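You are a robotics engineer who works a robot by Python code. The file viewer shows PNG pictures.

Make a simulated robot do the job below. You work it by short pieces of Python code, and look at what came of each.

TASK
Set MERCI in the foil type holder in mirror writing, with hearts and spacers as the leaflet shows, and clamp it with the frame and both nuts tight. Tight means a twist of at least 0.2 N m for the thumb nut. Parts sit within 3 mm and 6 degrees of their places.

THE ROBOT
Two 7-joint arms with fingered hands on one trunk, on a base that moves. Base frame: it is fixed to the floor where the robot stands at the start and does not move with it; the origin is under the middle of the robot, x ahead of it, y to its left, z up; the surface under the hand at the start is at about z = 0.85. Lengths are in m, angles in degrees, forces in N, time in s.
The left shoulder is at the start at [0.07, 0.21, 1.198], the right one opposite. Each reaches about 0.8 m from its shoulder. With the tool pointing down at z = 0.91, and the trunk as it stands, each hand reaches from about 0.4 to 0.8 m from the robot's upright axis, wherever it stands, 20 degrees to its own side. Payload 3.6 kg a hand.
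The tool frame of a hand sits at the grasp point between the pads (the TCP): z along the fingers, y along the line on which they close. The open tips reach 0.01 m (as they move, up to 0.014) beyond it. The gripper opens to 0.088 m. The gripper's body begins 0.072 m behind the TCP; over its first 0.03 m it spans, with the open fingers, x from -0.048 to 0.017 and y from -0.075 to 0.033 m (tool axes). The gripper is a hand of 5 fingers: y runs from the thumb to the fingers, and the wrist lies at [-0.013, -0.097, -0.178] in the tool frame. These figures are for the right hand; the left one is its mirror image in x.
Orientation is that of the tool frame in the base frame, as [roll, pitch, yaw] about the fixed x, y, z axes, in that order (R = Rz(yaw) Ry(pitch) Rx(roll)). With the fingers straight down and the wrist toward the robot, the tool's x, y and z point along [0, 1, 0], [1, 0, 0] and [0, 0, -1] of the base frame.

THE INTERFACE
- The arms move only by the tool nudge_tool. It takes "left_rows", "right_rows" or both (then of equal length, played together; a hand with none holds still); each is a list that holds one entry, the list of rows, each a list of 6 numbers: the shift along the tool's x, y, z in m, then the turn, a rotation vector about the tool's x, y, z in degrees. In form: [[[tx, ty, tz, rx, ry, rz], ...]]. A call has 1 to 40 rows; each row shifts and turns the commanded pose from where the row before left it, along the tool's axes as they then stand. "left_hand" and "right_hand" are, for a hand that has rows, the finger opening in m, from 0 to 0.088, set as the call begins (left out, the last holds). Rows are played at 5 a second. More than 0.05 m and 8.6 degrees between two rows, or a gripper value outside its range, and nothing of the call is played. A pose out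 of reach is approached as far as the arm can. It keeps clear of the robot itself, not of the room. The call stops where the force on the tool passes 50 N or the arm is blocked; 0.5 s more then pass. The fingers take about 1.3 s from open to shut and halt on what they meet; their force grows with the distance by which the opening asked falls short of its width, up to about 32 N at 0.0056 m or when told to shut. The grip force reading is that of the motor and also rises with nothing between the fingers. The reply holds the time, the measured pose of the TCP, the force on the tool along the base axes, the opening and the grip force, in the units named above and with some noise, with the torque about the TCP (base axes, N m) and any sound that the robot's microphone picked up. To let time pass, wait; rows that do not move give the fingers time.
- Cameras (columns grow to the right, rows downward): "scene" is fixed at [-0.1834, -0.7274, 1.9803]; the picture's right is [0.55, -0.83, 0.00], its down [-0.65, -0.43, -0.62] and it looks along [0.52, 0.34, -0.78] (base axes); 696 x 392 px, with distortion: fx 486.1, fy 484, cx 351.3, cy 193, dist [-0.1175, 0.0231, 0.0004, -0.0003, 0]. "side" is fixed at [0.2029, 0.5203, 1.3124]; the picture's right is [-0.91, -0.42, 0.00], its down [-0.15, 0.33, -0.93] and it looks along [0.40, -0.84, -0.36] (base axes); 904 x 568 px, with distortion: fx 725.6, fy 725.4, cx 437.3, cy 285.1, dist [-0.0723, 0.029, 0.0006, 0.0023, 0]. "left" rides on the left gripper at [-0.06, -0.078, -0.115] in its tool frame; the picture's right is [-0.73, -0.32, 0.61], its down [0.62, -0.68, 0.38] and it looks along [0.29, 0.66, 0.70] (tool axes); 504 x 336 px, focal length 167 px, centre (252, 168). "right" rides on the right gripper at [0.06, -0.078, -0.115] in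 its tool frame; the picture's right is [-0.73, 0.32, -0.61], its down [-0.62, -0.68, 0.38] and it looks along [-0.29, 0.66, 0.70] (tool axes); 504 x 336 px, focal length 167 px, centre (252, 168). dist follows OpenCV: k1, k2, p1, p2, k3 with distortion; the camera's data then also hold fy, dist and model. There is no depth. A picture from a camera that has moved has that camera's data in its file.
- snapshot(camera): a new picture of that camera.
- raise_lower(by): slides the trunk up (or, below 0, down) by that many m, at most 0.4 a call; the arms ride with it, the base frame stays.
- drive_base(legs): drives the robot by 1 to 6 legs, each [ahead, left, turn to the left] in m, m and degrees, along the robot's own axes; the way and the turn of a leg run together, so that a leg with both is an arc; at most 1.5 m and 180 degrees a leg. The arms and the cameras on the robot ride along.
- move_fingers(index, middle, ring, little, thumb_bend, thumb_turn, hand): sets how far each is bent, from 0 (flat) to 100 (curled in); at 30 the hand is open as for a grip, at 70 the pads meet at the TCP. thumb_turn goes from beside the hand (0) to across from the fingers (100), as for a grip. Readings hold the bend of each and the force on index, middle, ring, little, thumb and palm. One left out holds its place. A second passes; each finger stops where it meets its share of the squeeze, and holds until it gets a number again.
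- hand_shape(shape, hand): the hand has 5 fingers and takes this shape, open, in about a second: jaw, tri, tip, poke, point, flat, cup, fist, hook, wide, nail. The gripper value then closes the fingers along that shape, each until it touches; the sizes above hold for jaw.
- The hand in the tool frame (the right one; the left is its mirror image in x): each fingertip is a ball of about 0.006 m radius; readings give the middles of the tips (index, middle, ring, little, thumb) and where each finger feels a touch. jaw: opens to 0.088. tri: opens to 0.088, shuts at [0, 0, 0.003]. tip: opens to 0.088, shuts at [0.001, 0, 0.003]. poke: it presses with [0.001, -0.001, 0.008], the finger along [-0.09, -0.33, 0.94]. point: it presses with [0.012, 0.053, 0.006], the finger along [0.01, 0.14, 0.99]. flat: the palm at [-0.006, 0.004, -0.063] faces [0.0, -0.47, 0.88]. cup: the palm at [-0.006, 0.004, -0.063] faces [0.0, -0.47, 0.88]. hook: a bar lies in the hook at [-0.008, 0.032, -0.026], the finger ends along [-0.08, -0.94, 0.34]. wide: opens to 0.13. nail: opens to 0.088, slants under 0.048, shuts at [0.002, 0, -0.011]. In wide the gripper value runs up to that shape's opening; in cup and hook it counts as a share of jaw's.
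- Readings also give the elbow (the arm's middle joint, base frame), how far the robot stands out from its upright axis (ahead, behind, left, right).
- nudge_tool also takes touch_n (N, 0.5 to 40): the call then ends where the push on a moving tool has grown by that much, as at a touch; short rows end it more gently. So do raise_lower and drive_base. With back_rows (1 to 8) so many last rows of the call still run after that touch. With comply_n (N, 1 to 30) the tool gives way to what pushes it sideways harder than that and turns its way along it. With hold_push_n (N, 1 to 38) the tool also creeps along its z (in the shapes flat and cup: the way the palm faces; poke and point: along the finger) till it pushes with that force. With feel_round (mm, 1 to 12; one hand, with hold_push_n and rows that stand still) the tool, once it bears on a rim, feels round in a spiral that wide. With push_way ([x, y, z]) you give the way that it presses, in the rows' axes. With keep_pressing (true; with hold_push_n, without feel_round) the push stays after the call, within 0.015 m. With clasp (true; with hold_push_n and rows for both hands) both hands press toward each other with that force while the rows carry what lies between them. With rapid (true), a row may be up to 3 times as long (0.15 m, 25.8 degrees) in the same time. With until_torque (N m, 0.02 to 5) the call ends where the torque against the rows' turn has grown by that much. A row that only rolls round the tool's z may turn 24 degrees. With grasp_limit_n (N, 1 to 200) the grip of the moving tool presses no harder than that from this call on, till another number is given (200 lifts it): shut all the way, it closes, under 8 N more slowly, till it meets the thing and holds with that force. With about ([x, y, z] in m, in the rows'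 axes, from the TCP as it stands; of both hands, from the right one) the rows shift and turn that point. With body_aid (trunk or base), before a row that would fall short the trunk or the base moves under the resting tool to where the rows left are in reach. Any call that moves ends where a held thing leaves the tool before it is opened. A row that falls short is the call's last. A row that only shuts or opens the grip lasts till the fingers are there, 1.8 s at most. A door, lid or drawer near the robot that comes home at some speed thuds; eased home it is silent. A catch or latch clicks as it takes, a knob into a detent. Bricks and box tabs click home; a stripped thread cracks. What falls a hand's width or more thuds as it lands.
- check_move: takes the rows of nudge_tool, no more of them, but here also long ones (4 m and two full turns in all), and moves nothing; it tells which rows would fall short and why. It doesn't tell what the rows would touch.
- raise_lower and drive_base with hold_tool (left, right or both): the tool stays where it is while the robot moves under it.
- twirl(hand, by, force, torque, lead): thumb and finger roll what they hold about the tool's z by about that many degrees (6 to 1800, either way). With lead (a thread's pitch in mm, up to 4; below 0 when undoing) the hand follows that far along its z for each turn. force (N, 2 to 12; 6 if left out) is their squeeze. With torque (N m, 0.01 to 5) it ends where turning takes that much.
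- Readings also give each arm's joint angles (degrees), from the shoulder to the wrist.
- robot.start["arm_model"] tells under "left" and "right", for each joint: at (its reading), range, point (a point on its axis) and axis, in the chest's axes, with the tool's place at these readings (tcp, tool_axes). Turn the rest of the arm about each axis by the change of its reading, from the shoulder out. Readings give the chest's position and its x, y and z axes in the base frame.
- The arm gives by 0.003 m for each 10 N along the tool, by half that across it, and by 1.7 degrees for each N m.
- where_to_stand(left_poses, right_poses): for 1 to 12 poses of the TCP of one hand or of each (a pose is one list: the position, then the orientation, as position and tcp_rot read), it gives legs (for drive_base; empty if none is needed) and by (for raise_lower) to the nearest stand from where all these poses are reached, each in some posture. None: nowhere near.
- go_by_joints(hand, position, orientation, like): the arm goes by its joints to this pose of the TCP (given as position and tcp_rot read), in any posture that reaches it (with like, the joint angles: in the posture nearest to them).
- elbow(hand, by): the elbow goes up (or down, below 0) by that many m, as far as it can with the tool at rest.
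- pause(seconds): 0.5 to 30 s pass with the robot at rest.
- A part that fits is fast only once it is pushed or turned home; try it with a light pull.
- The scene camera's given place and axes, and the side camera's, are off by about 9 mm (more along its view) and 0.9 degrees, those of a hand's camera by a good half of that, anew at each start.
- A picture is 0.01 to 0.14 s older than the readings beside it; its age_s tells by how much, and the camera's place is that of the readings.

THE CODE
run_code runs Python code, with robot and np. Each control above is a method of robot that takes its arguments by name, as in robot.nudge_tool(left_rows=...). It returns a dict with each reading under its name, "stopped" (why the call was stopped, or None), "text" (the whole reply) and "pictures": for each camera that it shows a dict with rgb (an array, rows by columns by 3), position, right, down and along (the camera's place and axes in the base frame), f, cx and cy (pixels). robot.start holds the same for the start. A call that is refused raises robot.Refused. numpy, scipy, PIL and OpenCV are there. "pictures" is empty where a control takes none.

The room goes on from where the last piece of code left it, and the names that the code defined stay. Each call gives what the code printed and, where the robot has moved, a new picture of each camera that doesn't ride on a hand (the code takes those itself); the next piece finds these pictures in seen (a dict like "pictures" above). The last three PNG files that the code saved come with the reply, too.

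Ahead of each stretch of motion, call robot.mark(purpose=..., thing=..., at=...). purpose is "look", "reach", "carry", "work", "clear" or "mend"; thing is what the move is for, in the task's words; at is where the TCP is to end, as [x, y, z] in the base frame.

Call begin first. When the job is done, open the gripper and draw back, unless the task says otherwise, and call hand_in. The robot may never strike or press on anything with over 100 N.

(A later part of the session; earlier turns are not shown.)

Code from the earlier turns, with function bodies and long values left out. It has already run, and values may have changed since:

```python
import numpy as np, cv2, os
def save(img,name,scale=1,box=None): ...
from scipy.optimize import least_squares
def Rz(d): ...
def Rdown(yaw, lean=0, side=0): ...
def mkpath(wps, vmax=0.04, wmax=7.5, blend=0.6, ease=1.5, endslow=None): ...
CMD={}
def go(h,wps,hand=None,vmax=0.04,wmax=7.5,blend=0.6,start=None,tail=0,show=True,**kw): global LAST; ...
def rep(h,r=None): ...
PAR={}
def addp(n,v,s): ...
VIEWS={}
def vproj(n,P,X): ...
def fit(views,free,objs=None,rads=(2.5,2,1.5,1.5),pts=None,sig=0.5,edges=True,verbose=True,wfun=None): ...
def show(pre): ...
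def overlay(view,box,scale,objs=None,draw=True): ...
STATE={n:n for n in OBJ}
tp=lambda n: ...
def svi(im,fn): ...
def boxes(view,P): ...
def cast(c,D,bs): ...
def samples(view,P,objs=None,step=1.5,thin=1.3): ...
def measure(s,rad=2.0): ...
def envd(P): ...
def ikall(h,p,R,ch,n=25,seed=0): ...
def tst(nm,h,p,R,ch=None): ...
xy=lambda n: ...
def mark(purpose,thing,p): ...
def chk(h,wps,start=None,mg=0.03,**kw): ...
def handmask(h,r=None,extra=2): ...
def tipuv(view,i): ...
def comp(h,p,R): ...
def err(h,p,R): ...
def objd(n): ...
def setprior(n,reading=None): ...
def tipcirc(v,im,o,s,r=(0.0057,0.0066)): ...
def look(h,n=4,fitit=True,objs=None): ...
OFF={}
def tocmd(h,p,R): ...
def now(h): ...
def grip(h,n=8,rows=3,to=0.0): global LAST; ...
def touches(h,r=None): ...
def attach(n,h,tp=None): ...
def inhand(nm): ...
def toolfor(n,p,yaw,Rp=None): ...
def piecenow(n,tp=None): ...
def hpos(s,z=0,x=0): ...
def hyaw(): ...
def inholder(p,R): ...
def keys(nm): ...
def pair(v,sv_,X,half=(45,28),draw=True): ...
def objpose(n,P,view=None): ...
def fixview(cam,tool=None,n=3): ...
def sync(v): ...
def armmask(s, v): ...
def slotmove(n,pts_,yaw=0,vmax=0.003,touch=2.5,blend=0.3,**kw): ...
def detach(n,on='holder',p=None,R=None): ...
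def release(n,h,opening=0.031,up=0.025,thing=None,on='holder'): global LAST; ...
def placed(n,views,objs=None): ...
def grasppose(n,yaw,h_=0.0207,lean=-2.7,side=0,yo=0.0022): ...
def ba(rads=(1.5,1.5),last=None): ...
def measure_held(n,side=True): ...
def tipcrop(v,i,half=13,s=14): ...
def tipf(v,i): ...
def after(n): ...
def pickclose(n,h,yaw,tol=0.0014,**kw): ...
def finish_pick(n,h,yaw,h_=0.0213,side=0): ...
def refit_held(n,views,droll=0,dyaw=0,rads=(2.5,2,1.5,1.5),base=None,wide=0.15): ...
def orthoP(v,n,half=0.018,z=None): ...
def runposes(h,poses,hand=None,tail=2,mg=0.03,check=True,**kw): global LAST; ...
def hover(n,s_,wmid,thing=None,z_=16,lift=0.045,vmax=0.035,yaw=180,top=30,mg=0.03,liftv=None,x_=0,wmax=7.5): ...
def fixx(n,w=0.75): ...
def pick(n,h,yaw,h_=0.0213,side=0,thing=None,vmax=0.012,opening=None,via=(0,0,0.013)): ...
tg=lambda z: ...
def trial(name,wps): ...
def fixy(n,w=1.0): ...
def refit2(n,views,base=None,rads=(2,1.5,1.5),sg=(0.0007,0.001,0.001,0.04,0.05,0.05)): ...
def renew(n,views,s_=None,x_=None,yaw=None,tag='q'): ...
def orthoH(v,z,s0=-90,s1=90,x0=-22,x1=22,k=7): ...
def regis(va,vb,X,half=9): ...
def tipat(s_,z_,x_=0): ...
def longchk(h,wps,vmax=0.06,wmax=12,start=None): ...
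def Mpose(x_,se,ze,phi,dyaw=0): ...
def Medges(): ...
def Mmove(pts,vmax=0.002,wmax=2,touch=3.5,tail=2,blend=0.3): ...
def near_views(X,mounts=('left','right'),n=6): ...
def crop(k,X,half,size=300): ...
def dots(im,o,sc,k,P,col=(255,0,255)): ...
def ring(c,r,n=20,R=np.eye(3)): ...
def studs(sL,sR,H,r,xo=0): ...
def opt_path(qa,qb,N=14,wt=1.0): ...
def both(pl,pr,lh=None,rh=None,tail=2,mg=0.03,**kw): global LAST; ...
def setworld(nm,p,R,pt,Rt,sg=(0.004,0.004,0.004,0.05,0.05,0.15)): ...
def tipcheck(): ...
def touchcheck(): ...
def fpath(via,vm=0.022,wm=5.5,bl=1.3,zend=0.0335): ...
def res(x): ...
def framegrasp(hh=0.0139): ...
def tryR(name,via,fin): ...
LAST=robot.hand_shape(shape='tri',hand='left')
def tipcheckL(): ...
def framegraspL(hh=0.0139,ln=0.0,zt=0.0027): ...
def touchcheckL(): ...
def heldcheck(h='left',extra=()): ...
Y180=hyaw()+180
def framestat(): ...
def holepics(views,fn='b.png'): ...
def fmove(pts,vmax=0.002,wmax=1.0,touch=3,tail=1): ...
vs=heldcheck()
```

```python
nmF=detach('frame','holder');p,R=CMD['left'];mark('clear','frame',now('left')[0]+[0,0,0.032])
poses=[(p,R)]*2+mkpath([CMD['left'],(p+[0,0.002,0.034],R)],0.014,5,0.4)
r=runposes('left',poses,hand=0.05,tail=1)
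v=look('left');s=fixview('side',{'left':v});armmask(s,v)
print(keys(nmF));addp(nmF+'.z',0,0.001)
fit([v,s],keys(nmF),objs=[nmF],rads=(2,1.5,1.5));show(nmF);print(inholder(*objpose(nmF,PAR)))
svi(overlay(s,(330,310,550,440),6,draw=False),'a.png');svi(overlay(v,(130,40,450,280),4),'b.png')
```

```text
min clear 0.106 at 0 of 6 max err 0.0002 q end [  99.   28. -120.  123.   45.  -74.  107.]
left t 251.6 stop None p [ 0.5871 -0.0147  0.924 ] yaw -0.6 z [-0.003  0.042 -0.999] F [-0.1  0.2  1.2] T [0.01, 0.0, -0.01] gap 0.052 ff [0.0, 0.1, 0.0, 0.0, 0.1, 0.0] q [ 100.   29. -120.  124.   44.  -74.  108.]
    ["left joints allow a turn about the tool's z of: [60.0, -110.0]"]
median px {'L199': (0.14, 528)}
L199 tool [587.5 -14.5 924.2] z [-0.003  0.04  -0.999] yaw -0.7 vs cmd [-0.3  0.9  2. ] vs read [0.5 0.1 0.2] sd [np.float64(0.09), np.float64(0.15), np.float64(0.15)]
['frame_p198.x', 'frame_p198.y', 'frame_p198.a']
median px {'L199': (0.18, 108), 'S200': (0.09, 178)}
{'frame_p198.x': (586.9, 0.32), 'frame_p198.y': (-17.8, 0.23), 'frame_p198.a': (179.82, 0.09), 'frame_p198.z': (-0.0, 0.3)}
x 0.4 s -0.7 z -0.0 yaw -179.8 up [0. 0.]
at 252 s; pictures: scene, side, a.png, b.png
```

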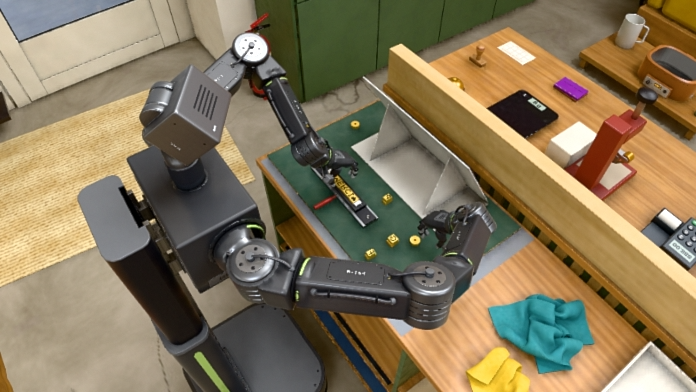

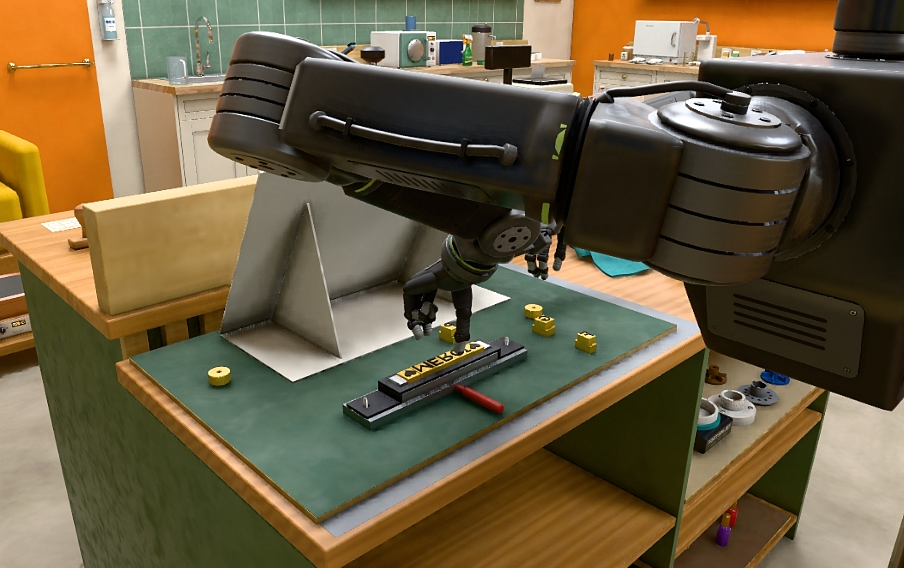

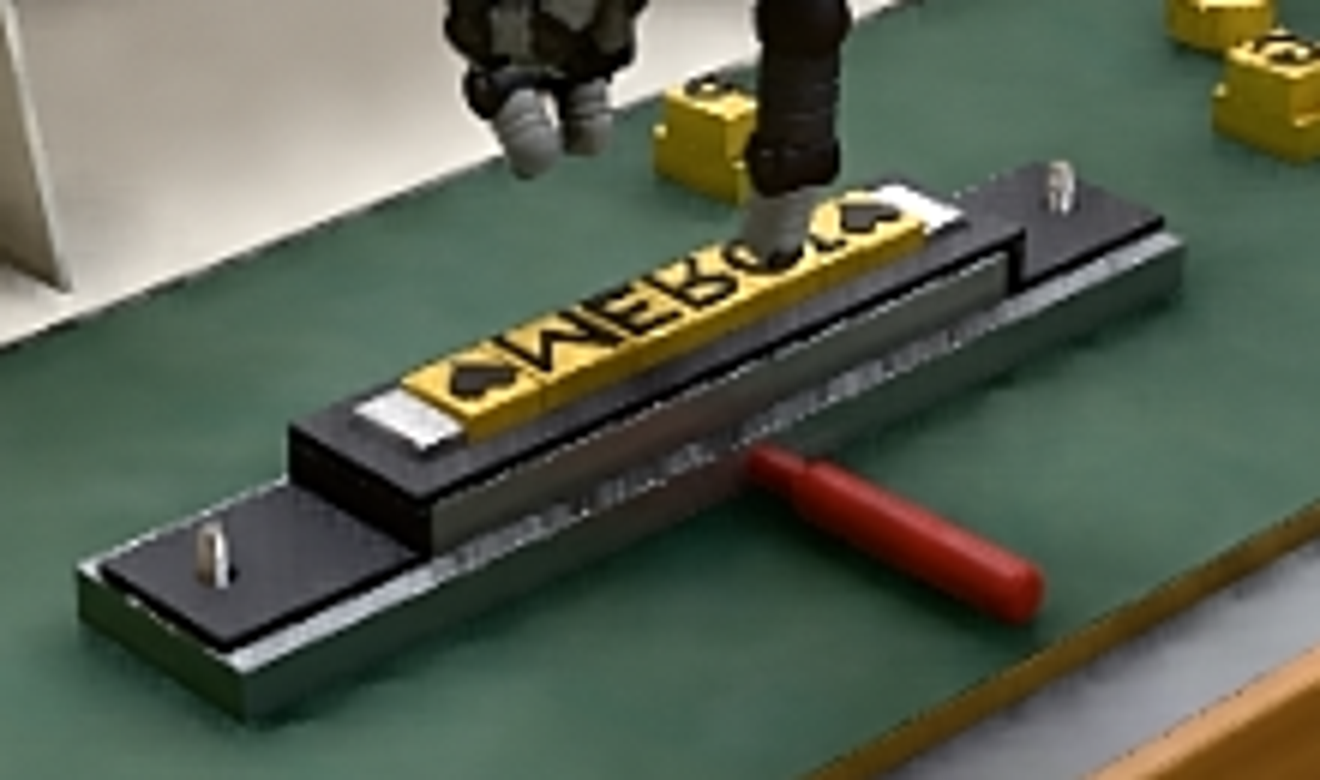

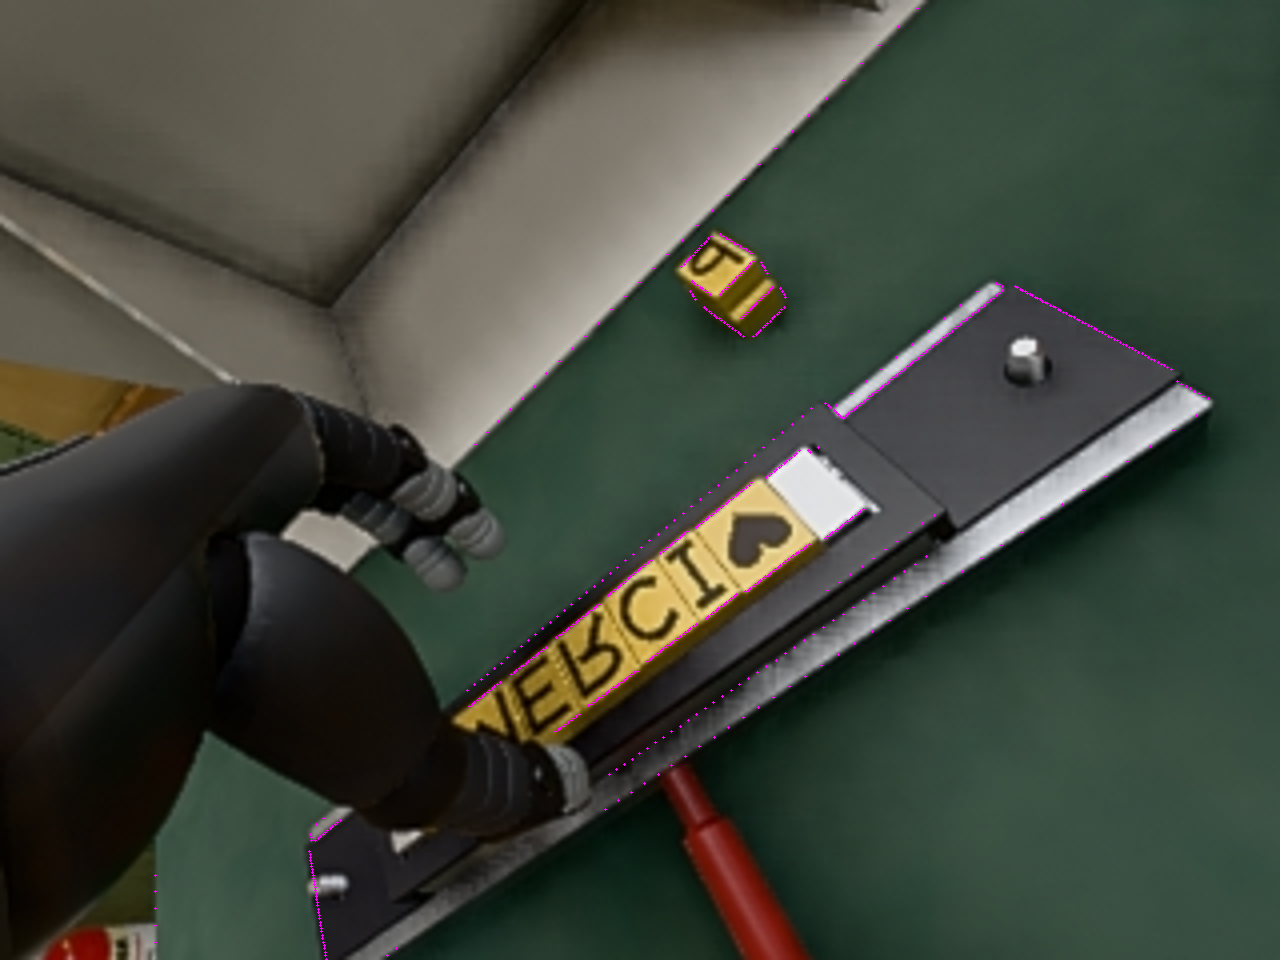

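```python
SP=0.1215
def nutgrasp(n,yaw,hh=0.0088,yo=0.0008):
    p,_=objpose(STATE[n],PAR);R=Rdown(yaw)
    return p+[0,0,hh]-R@np.array([0,-yo,0.0029]),R
for yL,yR in ((-30,125),(-20,115),(-40,135)):
    gl=nutgrasp('nutL',-30);gr=nutgrasp('nutR',100)
    wl=[(np.array([0.67,0.135,0.93]),Rdown(-15)),(gl[0]+[0,0,0.03],gl[1]),gl,(gl[0]+[0,0,0.04],gl[1]),(hpos(SP,0.04),Rdown(yL)),(hpos(SP,0.015),Rdown(yL))]
    wr=[(gr[0]+[0,0,0.03],gr[1]),gr,(gr[0]+[0,0,0.045],gr[1]),(hpos(-SP,0.04),Rdown(yR)),(hpos(-SP,0.015),Rdown(yR))]
    print(yL,yR)
    for turn in (0,-40,-70):
        longchk('left',wl+[(wl[-1][0],Rdown(yL+turn))],0.05,9);longchk('right',wr+[(wr[-1][0],Rdown(yR+turn))],0.05,9)
```

```text
-30 125
min clear 0.035 at 7 of 13 max err 0.0004 q end [ 105.   57. -137.  123.   36.  -33.   67.]
    13 every row is in reach
min clear 0.039 at 3 of 6 max err 0.0002 q end [  90.   29. -116.   87.  -46.   57.   91.]
    6 every row is in reach
min clear 0.038 at 5 of 17 max err 0.0005 q end [ 103.   56. -134.  110.  114.  -24.  -40.]
    17 every row is in reach
min clear 0.037 at 3 of 11 max err 0.0004 q end [ 102.   33. -132.  104.  -55.   21.  134.]
    11 every row is in reach
min clear 0.038 at 5 of 20 max err 0.0004 q end [  93.   53. -119.   97.  130.  -49.  -80.]
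    20 every row is in reach
min clear 0.038 at 3 of 14 max err 0.0311 q end [ 111.   25. -147.  107.  -62.    3.  172.]
    14 every row is in reach
-20 115
min clear 0.035 at 7 of 13 max err 0.0004 q end [ 103.   56. -134.  125.   32.  -42.   80.]
    13 every row is in reach
min clear 0.044 at 2 of 6 max err 0.0002 q end [  91.   31. -117.   91.  -47.   49.  100.]
    6 every row is in reach
min clear 0.038 at 5 of 17 max err 0.0005 q end [ 111.   52. -145.  114.   98.  -14.  -14.]
    17 every row is in reach
min clear 0.043 at 3 of 11 max err 0.0004 q end [ 110.   27. -143.  108.  -57.    7.  150.]
    11 every row is in reach
min clear 0.038 at 5 of 20 max err 0.0004 q end [  95.   55. -122.  101.  126.  -41.  -69.]
    20 every row is in reach
min clear 0.044 at 2 of 14 max err 0.0505 q end [ 111.   26. -147.  106.  -55.    3.  172.]
    14 right hand would fall short: row 14 (row 14: joint 6, 7 at its end (1 is at the shoulder); short by 0.002 m and 9.0 degrees; another posture of the arm reaches the last pose; with body_aid the robot looks for a place from which the rows are in reach)
-40 135
min clear 0.035 at 7 of 13 max err 0.0004 q end [ 107.   57. -138.  120.   46.  -25.   50.]
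    13 every row is in reach
min clear 0.031 at 3 of 7 max err 0.0002 q end [  89.   26. -115.   82.  -46.   64.   83.]
    7 every row is in reach
min clear 0.038 at 5 of 17 max err 0.0005 q end [  98.   57. -126.  105.  121.  -33.  -57.]
    17 every row is in reach
min clear 0.031 at 3 of 12 max err 0.0004 q end [  97.   34. -125.  100.  -52.   31.  121.]
    12 every row is in reach
min clear 0.038 at 5 of 20 max err 0.0004 q end [  92.   50. -118.   93.  132.  -56.  -89.]
    20 every row is in reach
min clear 0.031 at 3 of 15 max err 0.012 q end [ 112.   25. -147.  109.  -70.    3.  172.]
    15 every row is in reach
at 252 s; pictures: scene, side
```

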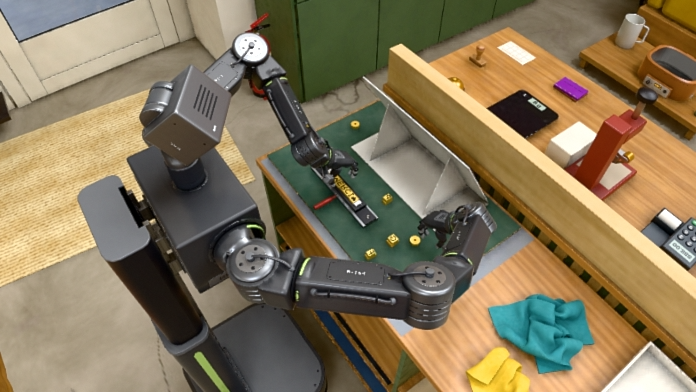

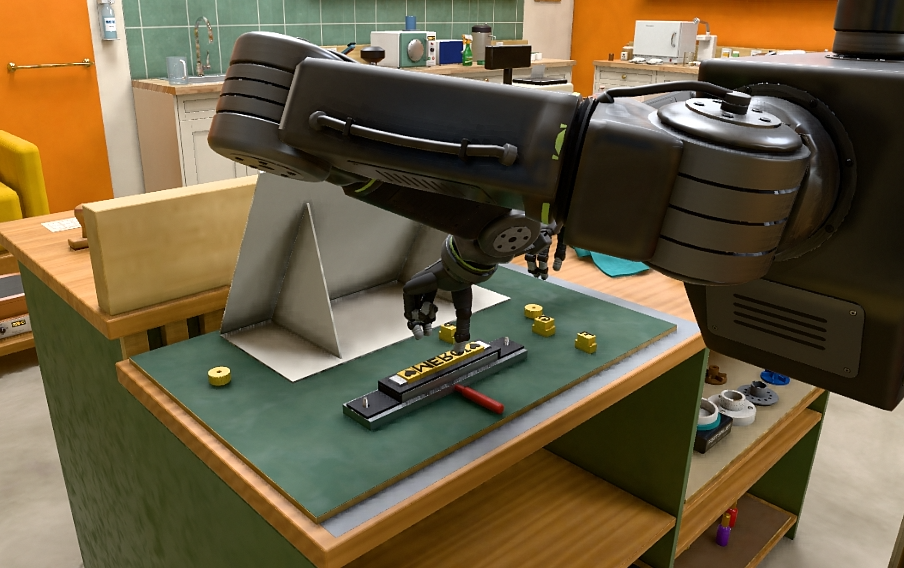

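```python
gl=nutgrasp('nutL',-25);gr=nutgrasp('nutR',100)
mark('reach','thumb nuts',gl[0])
LAST=robot.hand_shape(shape='tip',hand='left');LAST=robot.hand_shape(shape='tip',hand='right')
OFF['left']=(CMD['left'][0]+[-0.0003,0.001,0.0025],CMD['left'][1],CMD['left'])
pl=mkpath([CMD['left'],(np.array([0.67,0.125,0.93]),Rdown(-13)),tocmd('left',gl[0]+[0,0,0.028],gl[1])],0.035,7,0.6)
pr=mkpath([CMD['right'],tocmd('right',gr[0]+[0,0,0.028],gr[1])],0.008,3,0.8)
r=both(pl,pr,lh=0.041,rh=0.041)
vl=look('left');vr=look('right')
for n,v_,h in (('nutL',vl,'left'),('nutR',vr,'right')):
    show(n);print(h,((now(h)[0]-nutgrasp(n,0)[0])*1000).round(1))
svi(np.hstack([overlay(vl,(215,150,305,240),7),overlay(vr,(199,150,289,240),7)]),'a.png')
```

```text
min clear 0.039 at 9 of 12 max err 0.0005 q end [  96.   42. -127.   71.  109.  -24.   -4.]
min clear 0.055 at 8 of 12 max err 0.0001 q end [  92.   45. -117.   81.  -43.   56.   93.]
left t 257.0 stop None p [0.778  0.1877 0.8979] yaw -24.8 z [-0.005 -0.003 -1.   ] F [-0.2 -0.5 -0.4] T [-0.02, -0.02, 0.01] gap 0.0409 ff [0.0, 0.1, 0.0, 0.0, 0.0, 0.0] q [  90.   45. -115.   72.   99.  -29.    0.]
    ["left joints allow a turn about the tool's z of: [0.0, 0.0]", "right joints allow a turn about the tool's z of: [40.0, -40.0]"]
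right t 257.0 stop None p [ 0.6461 -0.2709  0.8993] yaw 99.6 z [-0.  0. -1.] F [-0.2  0.  -0.4] T [-0.02, -0.01, -0.03] gap 0.0413 ff [0.0, 0.0, 0.0, 0.0, 0.0, 0.0] q [  92.   45. -116.   82.  -43.   56.   94.]
    ["left joints allow a turn about the tool's z of: [0.0, 0.0]", "right joints allow a turn about the tool's z of: [40.0, -40.0]"]
median px {'L201': (0.09, 138)}
L201 tool [777.3 187.5 897.8] z [-0.005 -0.006 -1.   ] yaw -24.9 vs cmd [-4.1  0.6  0.5] vs read [-0.7 -0.2 -0.1] sd [np.float64(0.18), np.float64(0.11), np.float64(0.24)]
median px {'R202': (0.17, 568)}
R202 tool [ 645.7 -271.   900.5] z [-0.003  0.002 -1.   ] yaw 99.7 vs cmd [ 1.1 -1.9 -0.7] vs read [-0.4 -0.1  1.2] sd [np.float64(0.1), np.float64(0.15), np.float64(0.21)]
{'nutL.x': (780.3, 0.21), 'nutL.y': (188.3, 0.21), 'nutL.a': (-0.0, 0.01)}
left [-3.8 -0.8 26. ]
{'nutR.x': (646.2, 0.17), 'nutR.y': (-271.5, 0.16), 'nutR.a': (0.0, 0.01)}
right [-1.3  0.5 28.6]
at 257 s; pictures: scene, side, a.png
```

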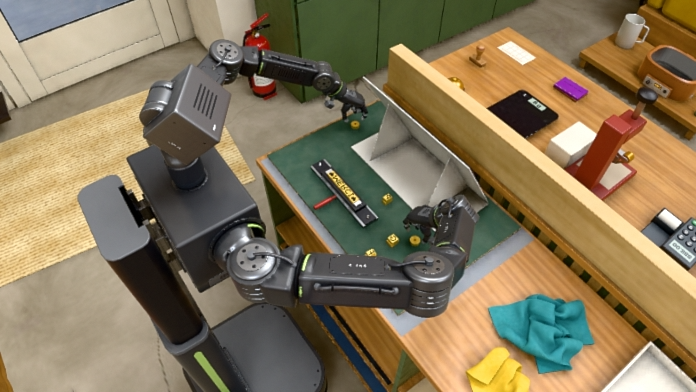

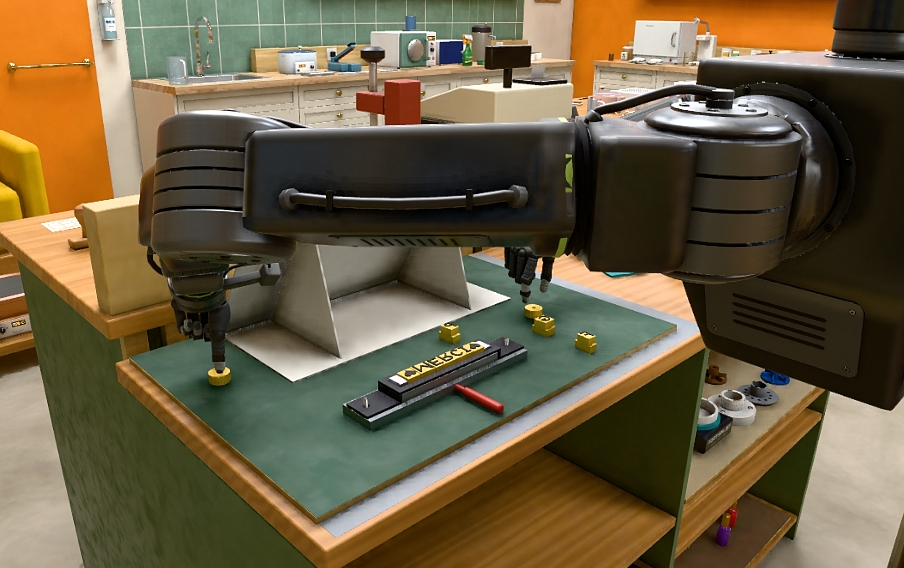

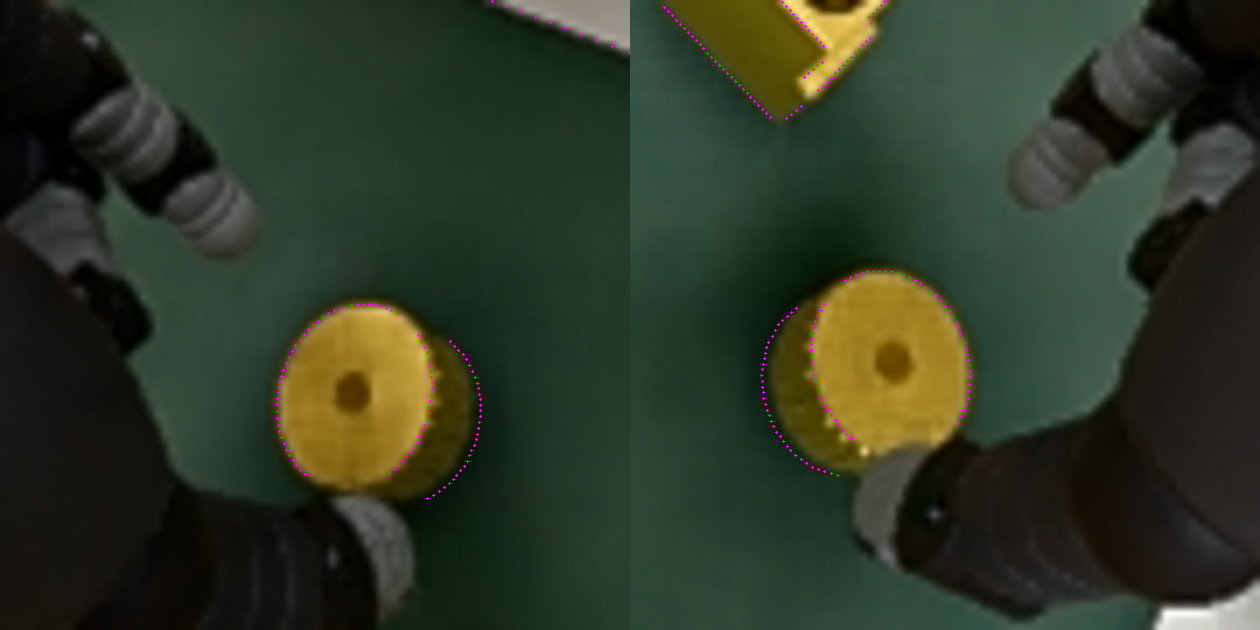

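```python
pt,Rt,(pc,Rc)=OFF['left'];OFF['left']=(pc+(pt-pc)*[0.55,1,1]+[0,0,0.001],Rt,(pc,Rc))
pt,Rt,(pc,Rc)=OFF['right'];OFF['right']=(pc+(pt-pc)*[1,0.8,1],Rt,(pc,Rc))
def down(h,g): return mkpath([CMD[h],tocmd(h,g[0]+[0,0,0.014],g[1]),tocmd(h,g[0]+[0,0,0.0005],g[1])],0.007,3,0.5)
r=both(down('left',gl),down('right',gr),tail=1,mg=0.02)
def nutcheck():
    vl=look('left');vr=look('right');E={}
    for g,h in ((gl,'left'),(gr,'right')):
        e=now(h)[0]-g[0];E[h]=e;print(h,'world',(e*1000).round(1),'tool',(g[1].T@e*1000).round(1))
    svi(np.hstack([tipcirc(vl,overlay(vl,(215,150,305,240),7),[215,150],7),tipcirc(vr,overlay(vr,(199,150,289,240),7),[199,150],7)]),'a.png');return vl,vr,E
vl,vr,E=nutcheck()
```

```text
min clear 0.04 at 0 of 7 max err 0.0003 q end [  86.   42. -115.   67.  100.  -27.   -3.]
min clear 0.055 at 5 of 7 max err 0.0001 q end [  88.   43. -116.   78.  -43.   55.   90.]
left t 258.6 stop None p [0.7822 0.1881 0.871 ] yaw -24.9 z [-0.001  0.002 -1.   ] F [ 0.5 -0.9  0.3] T [0.0, -0.02, -0.02] gap 0.0409 ff [0.0, 0.0, 0.0, 0.1, 0.1, 0.1] q [  86.   43. -114.   68.   99.  -27.   -2.]
    ["left joints allow a turn about the tool's z of: [0.0, 0.0]", "right joints allow a turn about the tool's z of: [40.0, -50.0]"]
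right t 258.6 stop None p [ 0.6464 -0.2712  0.8724] yaw 100.2 z [-0.003 -0.001 -1.   ] F [-1.2 -0.   0.3] T [0.0, -0.01, -0.01] gap 0.0413 ff [0.0, 0.0, 0.0, 0.1, 0.1, 0.0] q [  88.   44. -116.   78.  -43.   55.   91.]
    ["left joints allow a turn about the tool's z of: [0.0, 0.0]", "right joints allow a turn about the tool's z of: [40.0, -50.0]"]
median px {'L203': (0.09, 127)}
L203 tool [781.9 188.5 871.4] z [-0.001  0.001 -1.   ] yaw -24.9 vs cmd [-1.4  1.1  0.5] vs read [-0.4  0.3  0.4] sd [np.float64(0.16), np.float64(0.09), np.float64(0.19)]
median px {'R204': (0.2, 555)}
R204 tool [ 646.5 -270.7  872.6] z [-0.005  0.001 -1.   ] yaw 100.2 vs cmd [ 1.5 -1.5 -0.4] vs read [0.1 0.5 0.2] sd [np.float64(0.09), np.float64(0.15), np.float64(0.17)]
left world [ 0.8  0.5 -0.5] tool [0.8 0.5 0.5]
right world [0.4 0.  0.7] tool [-0.4 -0.  -0.7]
at 259 s; pictures: scene, side, a.png
```

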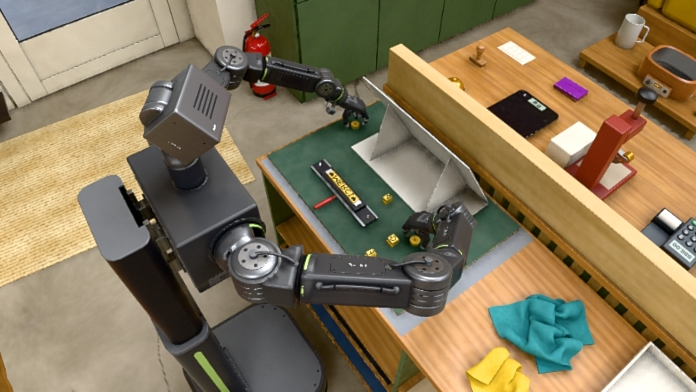

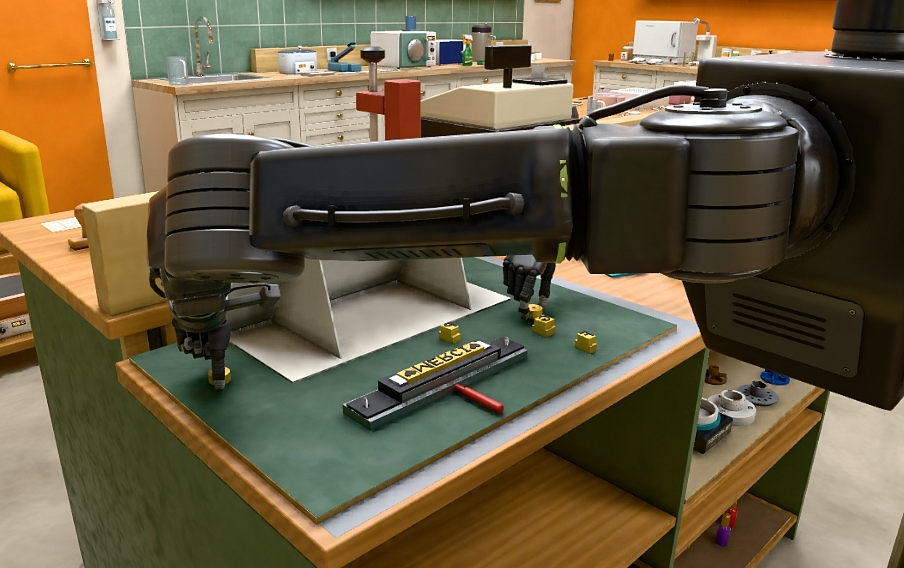

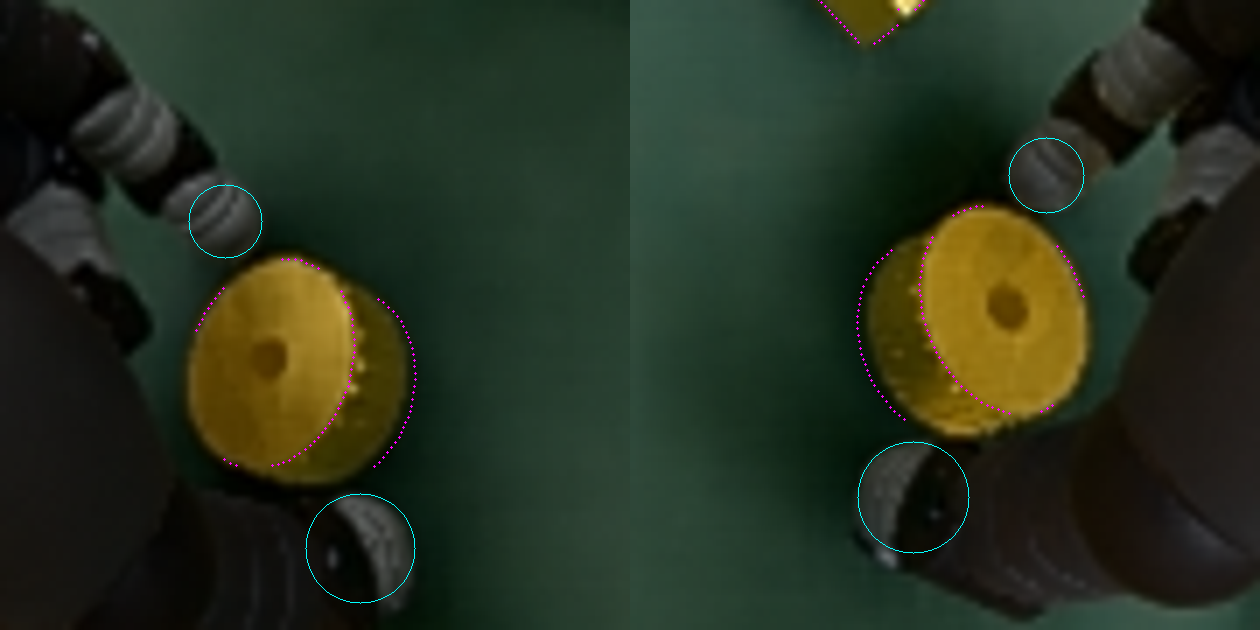

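```python
z=[[[0.]*6]*3]
LAST=robot.nudge_tool(left_rows=z,right_rows=z,left_hand=0.0,right_hand=0.0,grasp_limit_n=10);rep('left');rep('right')
for h in ('left','right'): print(h,touches(h),LAST[h+'_fingertips'][0],LAST[h+'_fingertips'][4])
vl=look('left',objs=[o for k,o in STATE.items() if k!='nutL']);vr=look('right',objs=[o for k,o in STATE.items() if k!='nutR'])
svi(np.hstack([tipcirc(vl,overlay(vl,(215,150,305,240),7),[215,150],7),tipcirc(vr,overlay(vr,(199,150,289,240),7),[199,150],7)]),'a.png')
```

```text
left t 260.8 stop None p [0.7823 0.1883 0.8711] yaw -24.9 z [-0.001  0.002 -1.   ] F [ 0.1 -0.3 -0.7] T [0.01, 0.0, 0.0] gap 0.0217 ff [4.5, 0.0, 0.0, 0.0, 4.6, 0.1] q [  86.   43. -114.   68.   99.  -27.   -2.]
    ["left joints allow a turn about the tool's z of: [0.0, 0.0]", "right joints allow a turn about the tool's z of: [40.0, -50.0]"]
right t 260.8 stop None p [ 0.6465 -0.2712  0.8723] yaw 100.1 z [-0.005  0.001 -1.   ] F [-0.1 -0.1  0.4] T [0.02, -0.04, 0.02] gap 0.0197 ff [9.3, 0.0, 0.0, 0.0, 9.2, 0.0] q [  88.   44. -116.   78.  -43.   55.   91.]
    ["left joints allow a turn about the tool's z of: [0.0, 0.0]", "right joints allow a turn about the tool's z of: [40.0, -50.0]"]
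left [array([-0.0011,  0.0118,  0.0028]), None, None, None, array([ 0.0007, -0.0134,  0.0029])] [0.0001, 0.0161, 0.0029] [-0.0002, -0.0192, 0.0027]
right [array([-0.0002,  0.0124,  0.0036]), None, None, None, array([-0.0005, -0.0117,  0.0017])] [-0.0001, 0.0162, 0.0024] [-0.0001, -0.0169, 0.0024]
median px {'L205': (0.06, 88)}
L205 tool [781.9 188.6 871.4] z [-0.001  0.001 -1.   ] yaw -24.8 vs cmd [-1.3  1.3  0.5] vs read [-0.4  0.4  0.3] sd [np.float64(0.18), np.float64(0.1), np.float64(0.19)]
median px {'R206': (0.22, 514)}
R206 tool [ 646.8 -270.7  872.3] z [-0.005  0.002 -1.   ] yaw 100.2 vs cmd [ 1.8 -1.4 -0.7] vs read [0.2 0.6 0. ] sd [np.float64(0.11), np.float64(0.17), np.float64(0.19)]
at 261 s; pictures: scene, side, a.png
```

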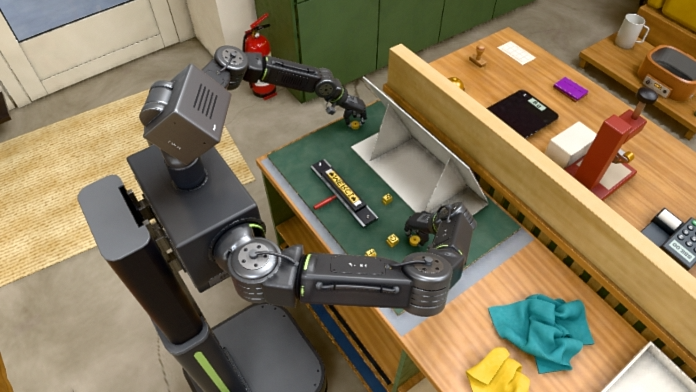

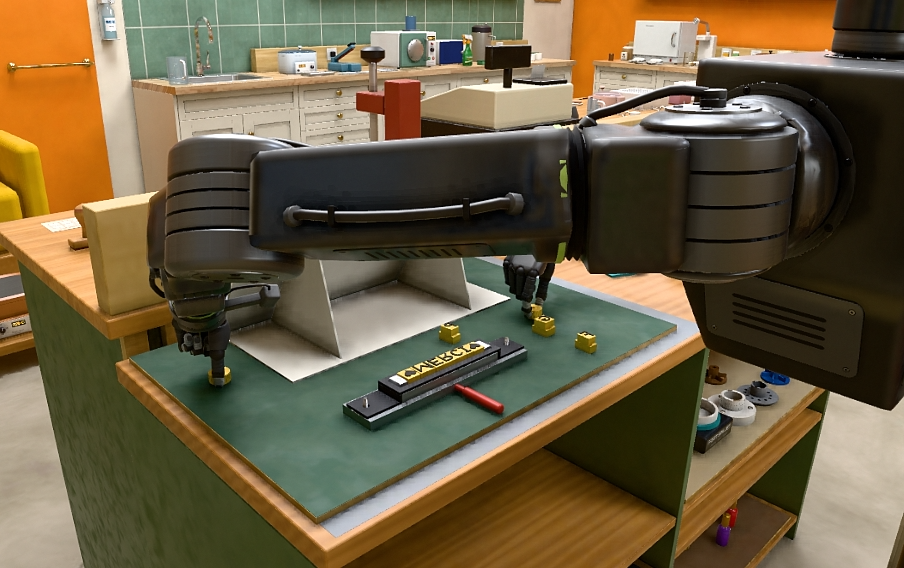

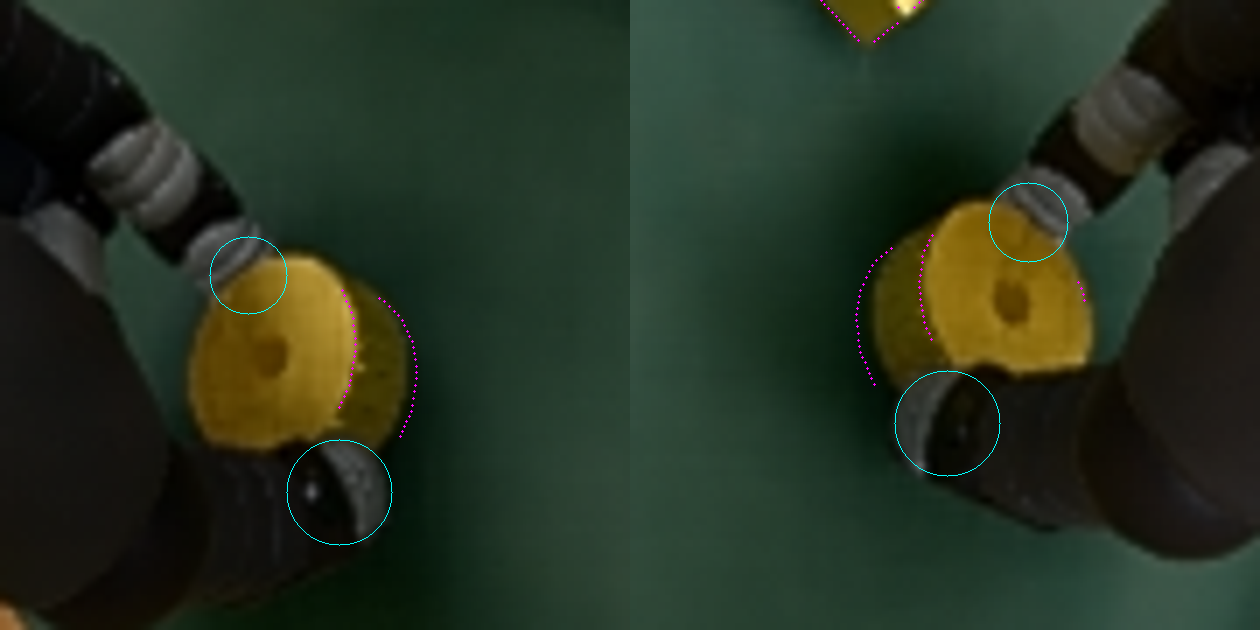

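```python
NUT={'left':'nutL','right':'nutR'}
def holeuv(v,guess,rad=4):
    # centroid of the dark dot on the nut's top
    u=vproj(v,PAR,np.array([guess]))[0];im=VIEWS[v]['cam']['rgb'].astype(float)[...,:2].mean(2)
    for it in range(4):
        x0,y0=int(u[0]),int(u[1]);yy,xx=np.mgrid[y0-rad-2:y0+rad+3,x0-rad-2:x0+rad+3];d=np.hypot(xx+0.5-u[0],yy+0.5-u[1]);a=im[yy,xx]
        ringm=(d>rad-0.2)&(d<rad+1.5);A=np.c_[np.ones(ringm.sum()),xx[ringm],yy[ringm]];c=np.linalg.lstsq(A,a[ringm],rcond=None)[0]
        w=np.clip(c[0]+c[1]*xx+c[2]*yy-a,0,None)*(d<rad);u=np.array([(w*(xx+0.5)).sum(),(w*(yy+0.5)).sum()])/w.sum()
    return u
def onplane(v,u,X0,n=np.array([0,0,1.]),e=(np.array([1.,0,0]),np.array([0,1.,0]))):
    o=least_squares(lambda a:vproj(v,PAR,np.array([X0+a[0]*e[0]+a[1]*e[1]]))[0]-u,[0,0],x_scale=1e-3);return X0+o.x[0]*e[0]+o.x[1]*e[1]
NH=PAR['n.h'];TOP={}
for h,v_ in (('left',vl),('right',vr)):
    p,_=objpose(NUT[h],PAR);X=onplane(v_,holeuv(v_,p+[0,0,NH]),p+[0,0,NH]);pt,Rt=now(h);TOP[h]=Rt.T@(X-pt)
    t=touches(h);print(h,'hole vs model',((X-p)*1000).round(1),'top centre in tool',(TOP[h]*1000).round(1),'touch mid',((t[0]+t[4])*500).round(1))
_objs={h:STATE.pop(NUT[h]) for h in NUT}
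YN={'left':-10,'right':124};SG={'left':1,'right':-1}
def nutpose(h,x_,s_,zb):
    R=Rdown(YN[h]);return hpos(SG[h]*SP+s_/1000,zb/1000+NH,x_/1000)-R@TOP[h],R
def carryN(h,first):
    p,R=CMD[h];a=tocmd(h,*nutpose(h,0,0,34));b=tocmd(h,*nutpose(h,0,0,17.5))
    poses=mkpath([CMD[h]]+first+[a],0.025 if h=='left' else 0.018,5,0.7)
    return poses,mkpath([a,b],0.006,3,0.4)
OFF['left']=(CMD['left'][0]+[-0.0003,0.0005,0.0018],CMD['left'][1],CMD['left'])
OFF['right']=(CMD['right'][0]+[0.0012,-0.001,-0.0005],CMD['right'][1],CMD['right'])
a1,a2=carryN('left',[(CMD['left'][0]+[-0.003,0,0.035],CMD['left'][1])]);b1,b2=carryN('right',[(CMD['right'][0]+[0,0.002,0.046],CMD['right'][1])])
n=max(len(a1),len(b1));print(len(a1),len(b1))
mark('carry','thumb nuts',nutpose('left',0,0,13.6)[0])
r=both(a1+a2,b1+b2,tail=2,mg=0.025)
for h in ('left','right'): print(h,touches(h))
vl=look('left');vr=look('right');s=fixview('side',{'left':vl,'right':vr});armmask(s,vl)
def nutview(h,v_,s,top=None):
    pt,Rt=now(h);X=pt+Rt@(TOP[h] if top is None else top);ims=[]
    for k,hf in ((v_,30),(s,24)):
        im,o,sc=crop(k,X-[0,0,0.012],hf,560)
        dots(im,o,sc,k,ring(X,0.0132,40,Rt));dots(im,o,sc,k,ring(X,0.0026,10,Rt));dots(im,o,sc,k,ring(X+Rt[:,2]*NH,0.0132,40,Rt),(255,128,0));dots(im,o,sc,k,ring(hpos(SG[h]*SP,0.0138),0.003),(0,255,255));ims.append(im)
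    b=X+Rt[:,2]*NH;print(h,'nut bottom vs stud (x,s), z',((Rz(hyaw()).T@(b-hpos(SG[h]*SP)))*1000).round(1),'tool tilt',np.degrees(Rt[:2,2]).round(1))
    return np.hstack(ims)
svi(np.vstack([nutview('left',vl,s),nutview('right',vr,s)]),'a.png')
```

```text
left hole vs model [-0.4 -0.7 14.5] top centre in tool [-1.8 -1.4 -3.3] touch mid [-0.2 -0.8  2.8]
right hole vs model [ 0.4  0.6 14.5] top centre in tool [ 0.2 -0.3 -2.4] touch mid [-0.4  0.3  2.6]
12 13
min clear 0.04 at 1 of 19 max err 0.0002 q end [  93.   58. -120.  127.   34.  -55.   82.]
min clear 0.036 at 5 of 19 max err 0.0004 q end [  92.   30. -115.   88.  -46.   57.   93.]
left t 265.0 stop None p [0.5887 0.1073 0.9013] yaw -10.2 z [-0.004 -0.001 -1.   ] F [-0.1  0.2 -1.3] T [0.02, 0.02, 0.01] gap 0.0199 ff [9.0, 0.0, 0.1, 0.1, 9.1, 0.1] q [  91.   60. -117.  128.   35.  -56.   79.]
    ["left joints allow a turn about the tool's z of: [40.0, -110.0]", "right joints allow a turn about the tool's z of: [50.0, -70.0]"]
right t 265.0 stop None p [ 0.5866 -0.1366  0.9018] yaw 123.7 z [ 0.003 -0.002 -1.   ] F [-0.5  0.2 -0.9] T [-0.03, 0.06, 0.0] gap 0.0195 ff [9.4, 0.0, 0.1, 0.0, 9.6, 0.0] q [  92.   30. -115.   89.  -47.   57.   94.]
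    ["left joints allow a turn about the tool's z of: [40.0, -110.0]", "right joints allow a turn about the tool's z of: [50.0, -70.0]"]
left [array([0.0002, 0.0121, 0.0032]), None, None, None, array([ 0.0018, -0.0145,  0.0021])]
right [array([-0.0002,  0.0119,  0.0037]), None, None, None, array([ 0.0012, -0.0123,  0.0026])]
median px {'L207': (0.15, 659)}
L207 tool [588.8 107.2 901. ] z [-0.004 -0.001 -1.   ] yaw -10.2 vs cmd [-0.5  1.8  1.5] vs read [ 0.1 -0.1 -0.3] sd [np.float64(0.09), np.float64(0.2), np.float64(0.1)]
median px {'R208': (0.17, 463)}
R208 tool [ 587.2 -137.1  902.6] z [-0.002  0.    -1.   ] yaw 123.8 vs cmd [ 2.8  0.2 -0.2] vs read [ 0.6 -0.5  0.8] sd [np.float64(0.08), np.float64(0.04), np.float64(0.09)]
left nut bottom vs stud (x,s), z [-0.3  1.3 17.2] tool tilt [-0.3 -0.1]
right nut bottom vs stud (x,s), z [ 1.6  1.2 17.8] tool tilt [-0.1  0. ]
at 265 s; pictures: scene, side, a.png
```

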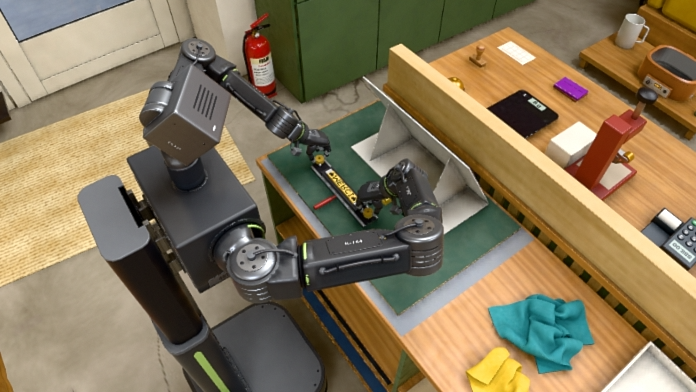

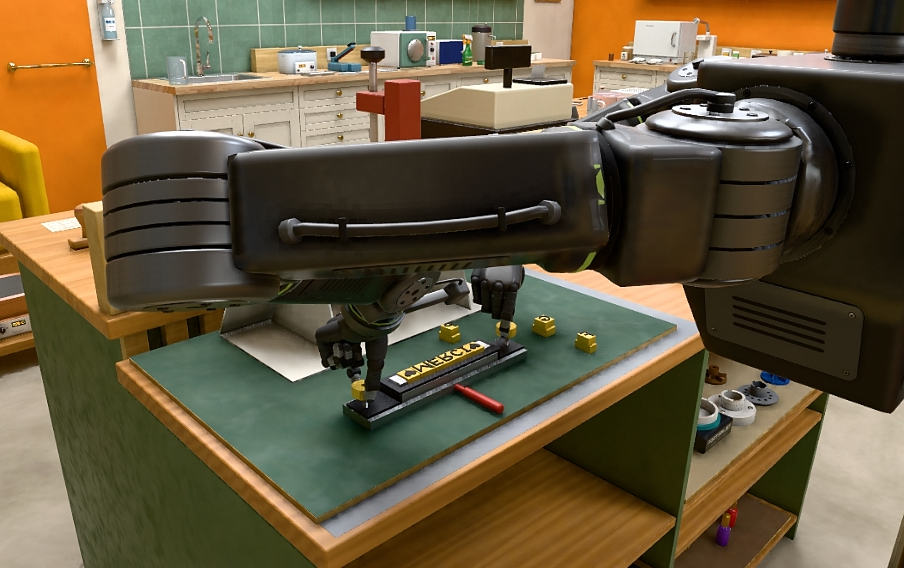

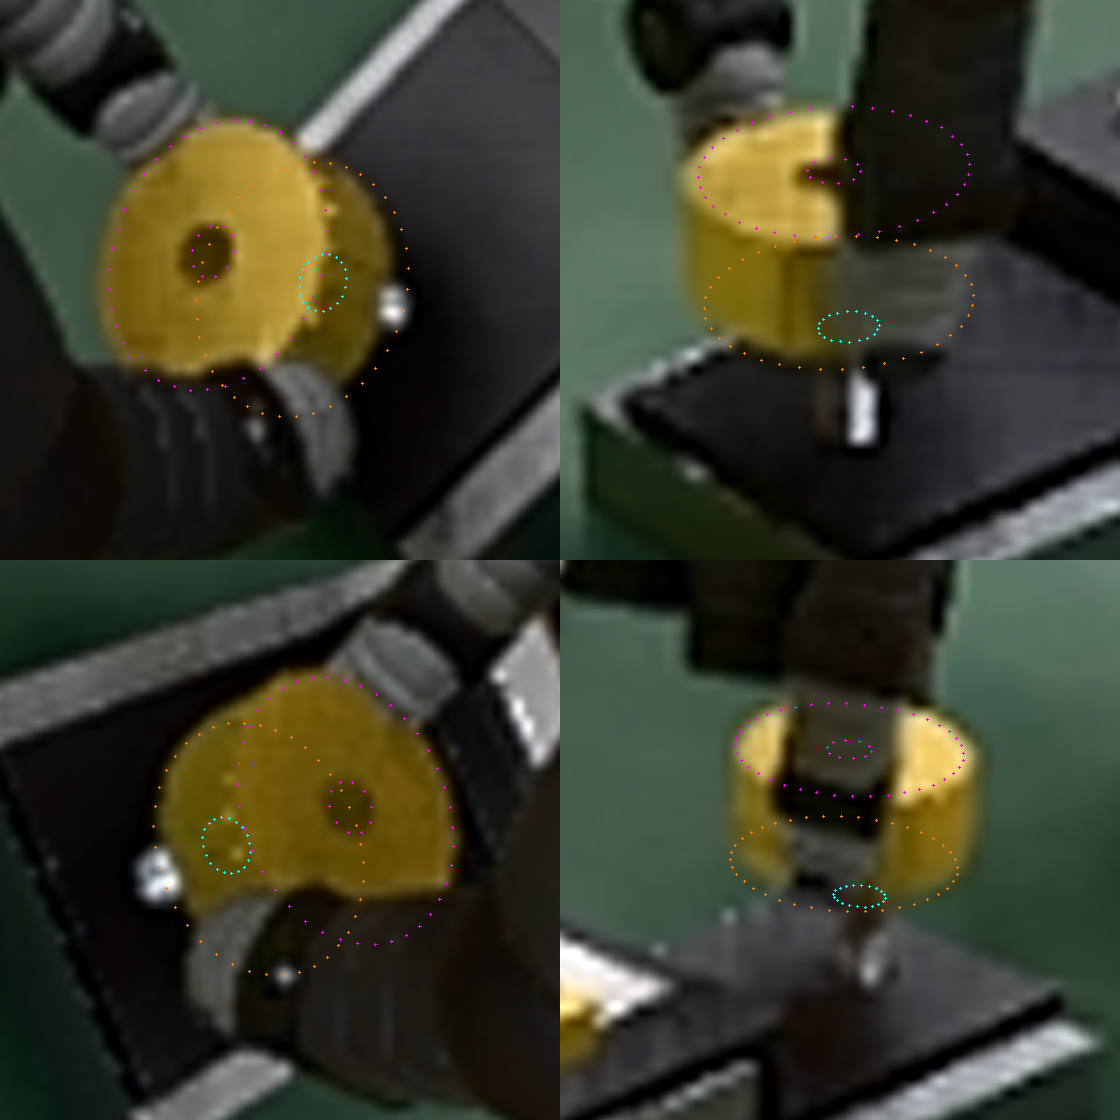

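```python
import inspect
vL=look('left',8);vR=look('right',8)
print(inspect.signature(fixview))
s2=fixview('side',{'left':vL,'right':vR})
print(s2)
svi(nutview('left',vL,s2),'a.png');svi(nutview('right',vR,s2),'b.png')
save(np.hstack([VIEWS[vL]['cam']['rgb'],VIEWS[vR]['cam']['rgb']]),'c.png',1.6)
for h in ('left','right'): rep(h);print(touches(h));print(LAST[h+'_fingertips'])
```

```text
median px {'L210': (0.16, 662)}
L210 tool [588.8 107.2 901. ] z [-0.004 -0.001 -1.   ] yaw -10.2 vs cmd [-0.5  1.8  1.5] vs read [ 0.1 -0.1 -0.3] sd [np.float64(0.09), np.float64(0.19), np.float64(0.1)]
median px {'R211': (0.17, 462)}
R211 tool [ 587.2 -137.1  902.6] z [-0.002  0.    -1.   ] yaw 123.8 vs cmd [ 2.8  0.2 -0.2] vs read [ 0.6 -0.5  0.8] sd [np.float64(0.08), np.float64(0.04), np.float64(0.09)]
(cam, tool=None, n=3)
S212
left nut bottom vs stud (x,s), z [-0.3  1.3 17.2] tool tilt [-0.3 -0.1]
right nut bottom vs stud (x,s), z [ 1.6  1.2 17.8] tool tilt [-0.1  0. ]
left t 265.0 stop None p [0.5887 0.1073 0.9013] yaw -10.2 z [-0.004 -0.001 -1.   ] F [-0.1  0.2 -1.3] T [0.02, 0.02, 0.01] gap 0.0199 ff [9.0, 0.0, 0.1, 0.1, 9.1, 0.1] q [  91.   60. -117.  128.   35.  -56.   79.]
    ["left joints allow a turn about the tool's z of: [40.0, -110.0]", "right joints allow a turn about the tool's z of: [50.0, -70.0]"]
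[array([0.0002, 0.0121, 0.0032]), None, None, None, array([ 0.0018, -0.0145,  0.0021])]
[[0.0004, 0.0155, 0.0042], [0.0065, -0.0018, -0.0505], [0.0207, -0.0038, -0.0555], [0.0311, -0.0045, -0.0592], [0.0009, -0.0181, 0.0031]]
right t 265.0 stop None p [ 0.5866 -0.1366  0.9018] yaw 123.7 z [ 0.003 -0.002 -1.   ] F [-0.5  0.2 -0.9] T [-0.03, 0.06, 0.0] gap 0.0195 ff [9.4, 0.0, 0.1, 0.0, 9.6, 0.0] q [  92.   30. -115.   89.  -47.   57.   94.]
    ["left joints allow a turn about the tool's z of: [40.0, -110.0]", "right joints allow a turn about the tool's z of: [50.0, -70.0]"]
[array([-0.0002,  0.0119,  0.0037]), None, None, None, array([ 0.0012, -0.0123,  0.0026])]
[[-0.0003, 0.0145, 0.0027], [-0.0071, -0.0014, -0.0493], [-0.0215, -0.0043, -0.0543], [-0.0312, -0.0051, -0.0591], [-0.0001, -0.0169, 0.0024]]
at 265 s; pictures: a.png, b.png, c.png
```

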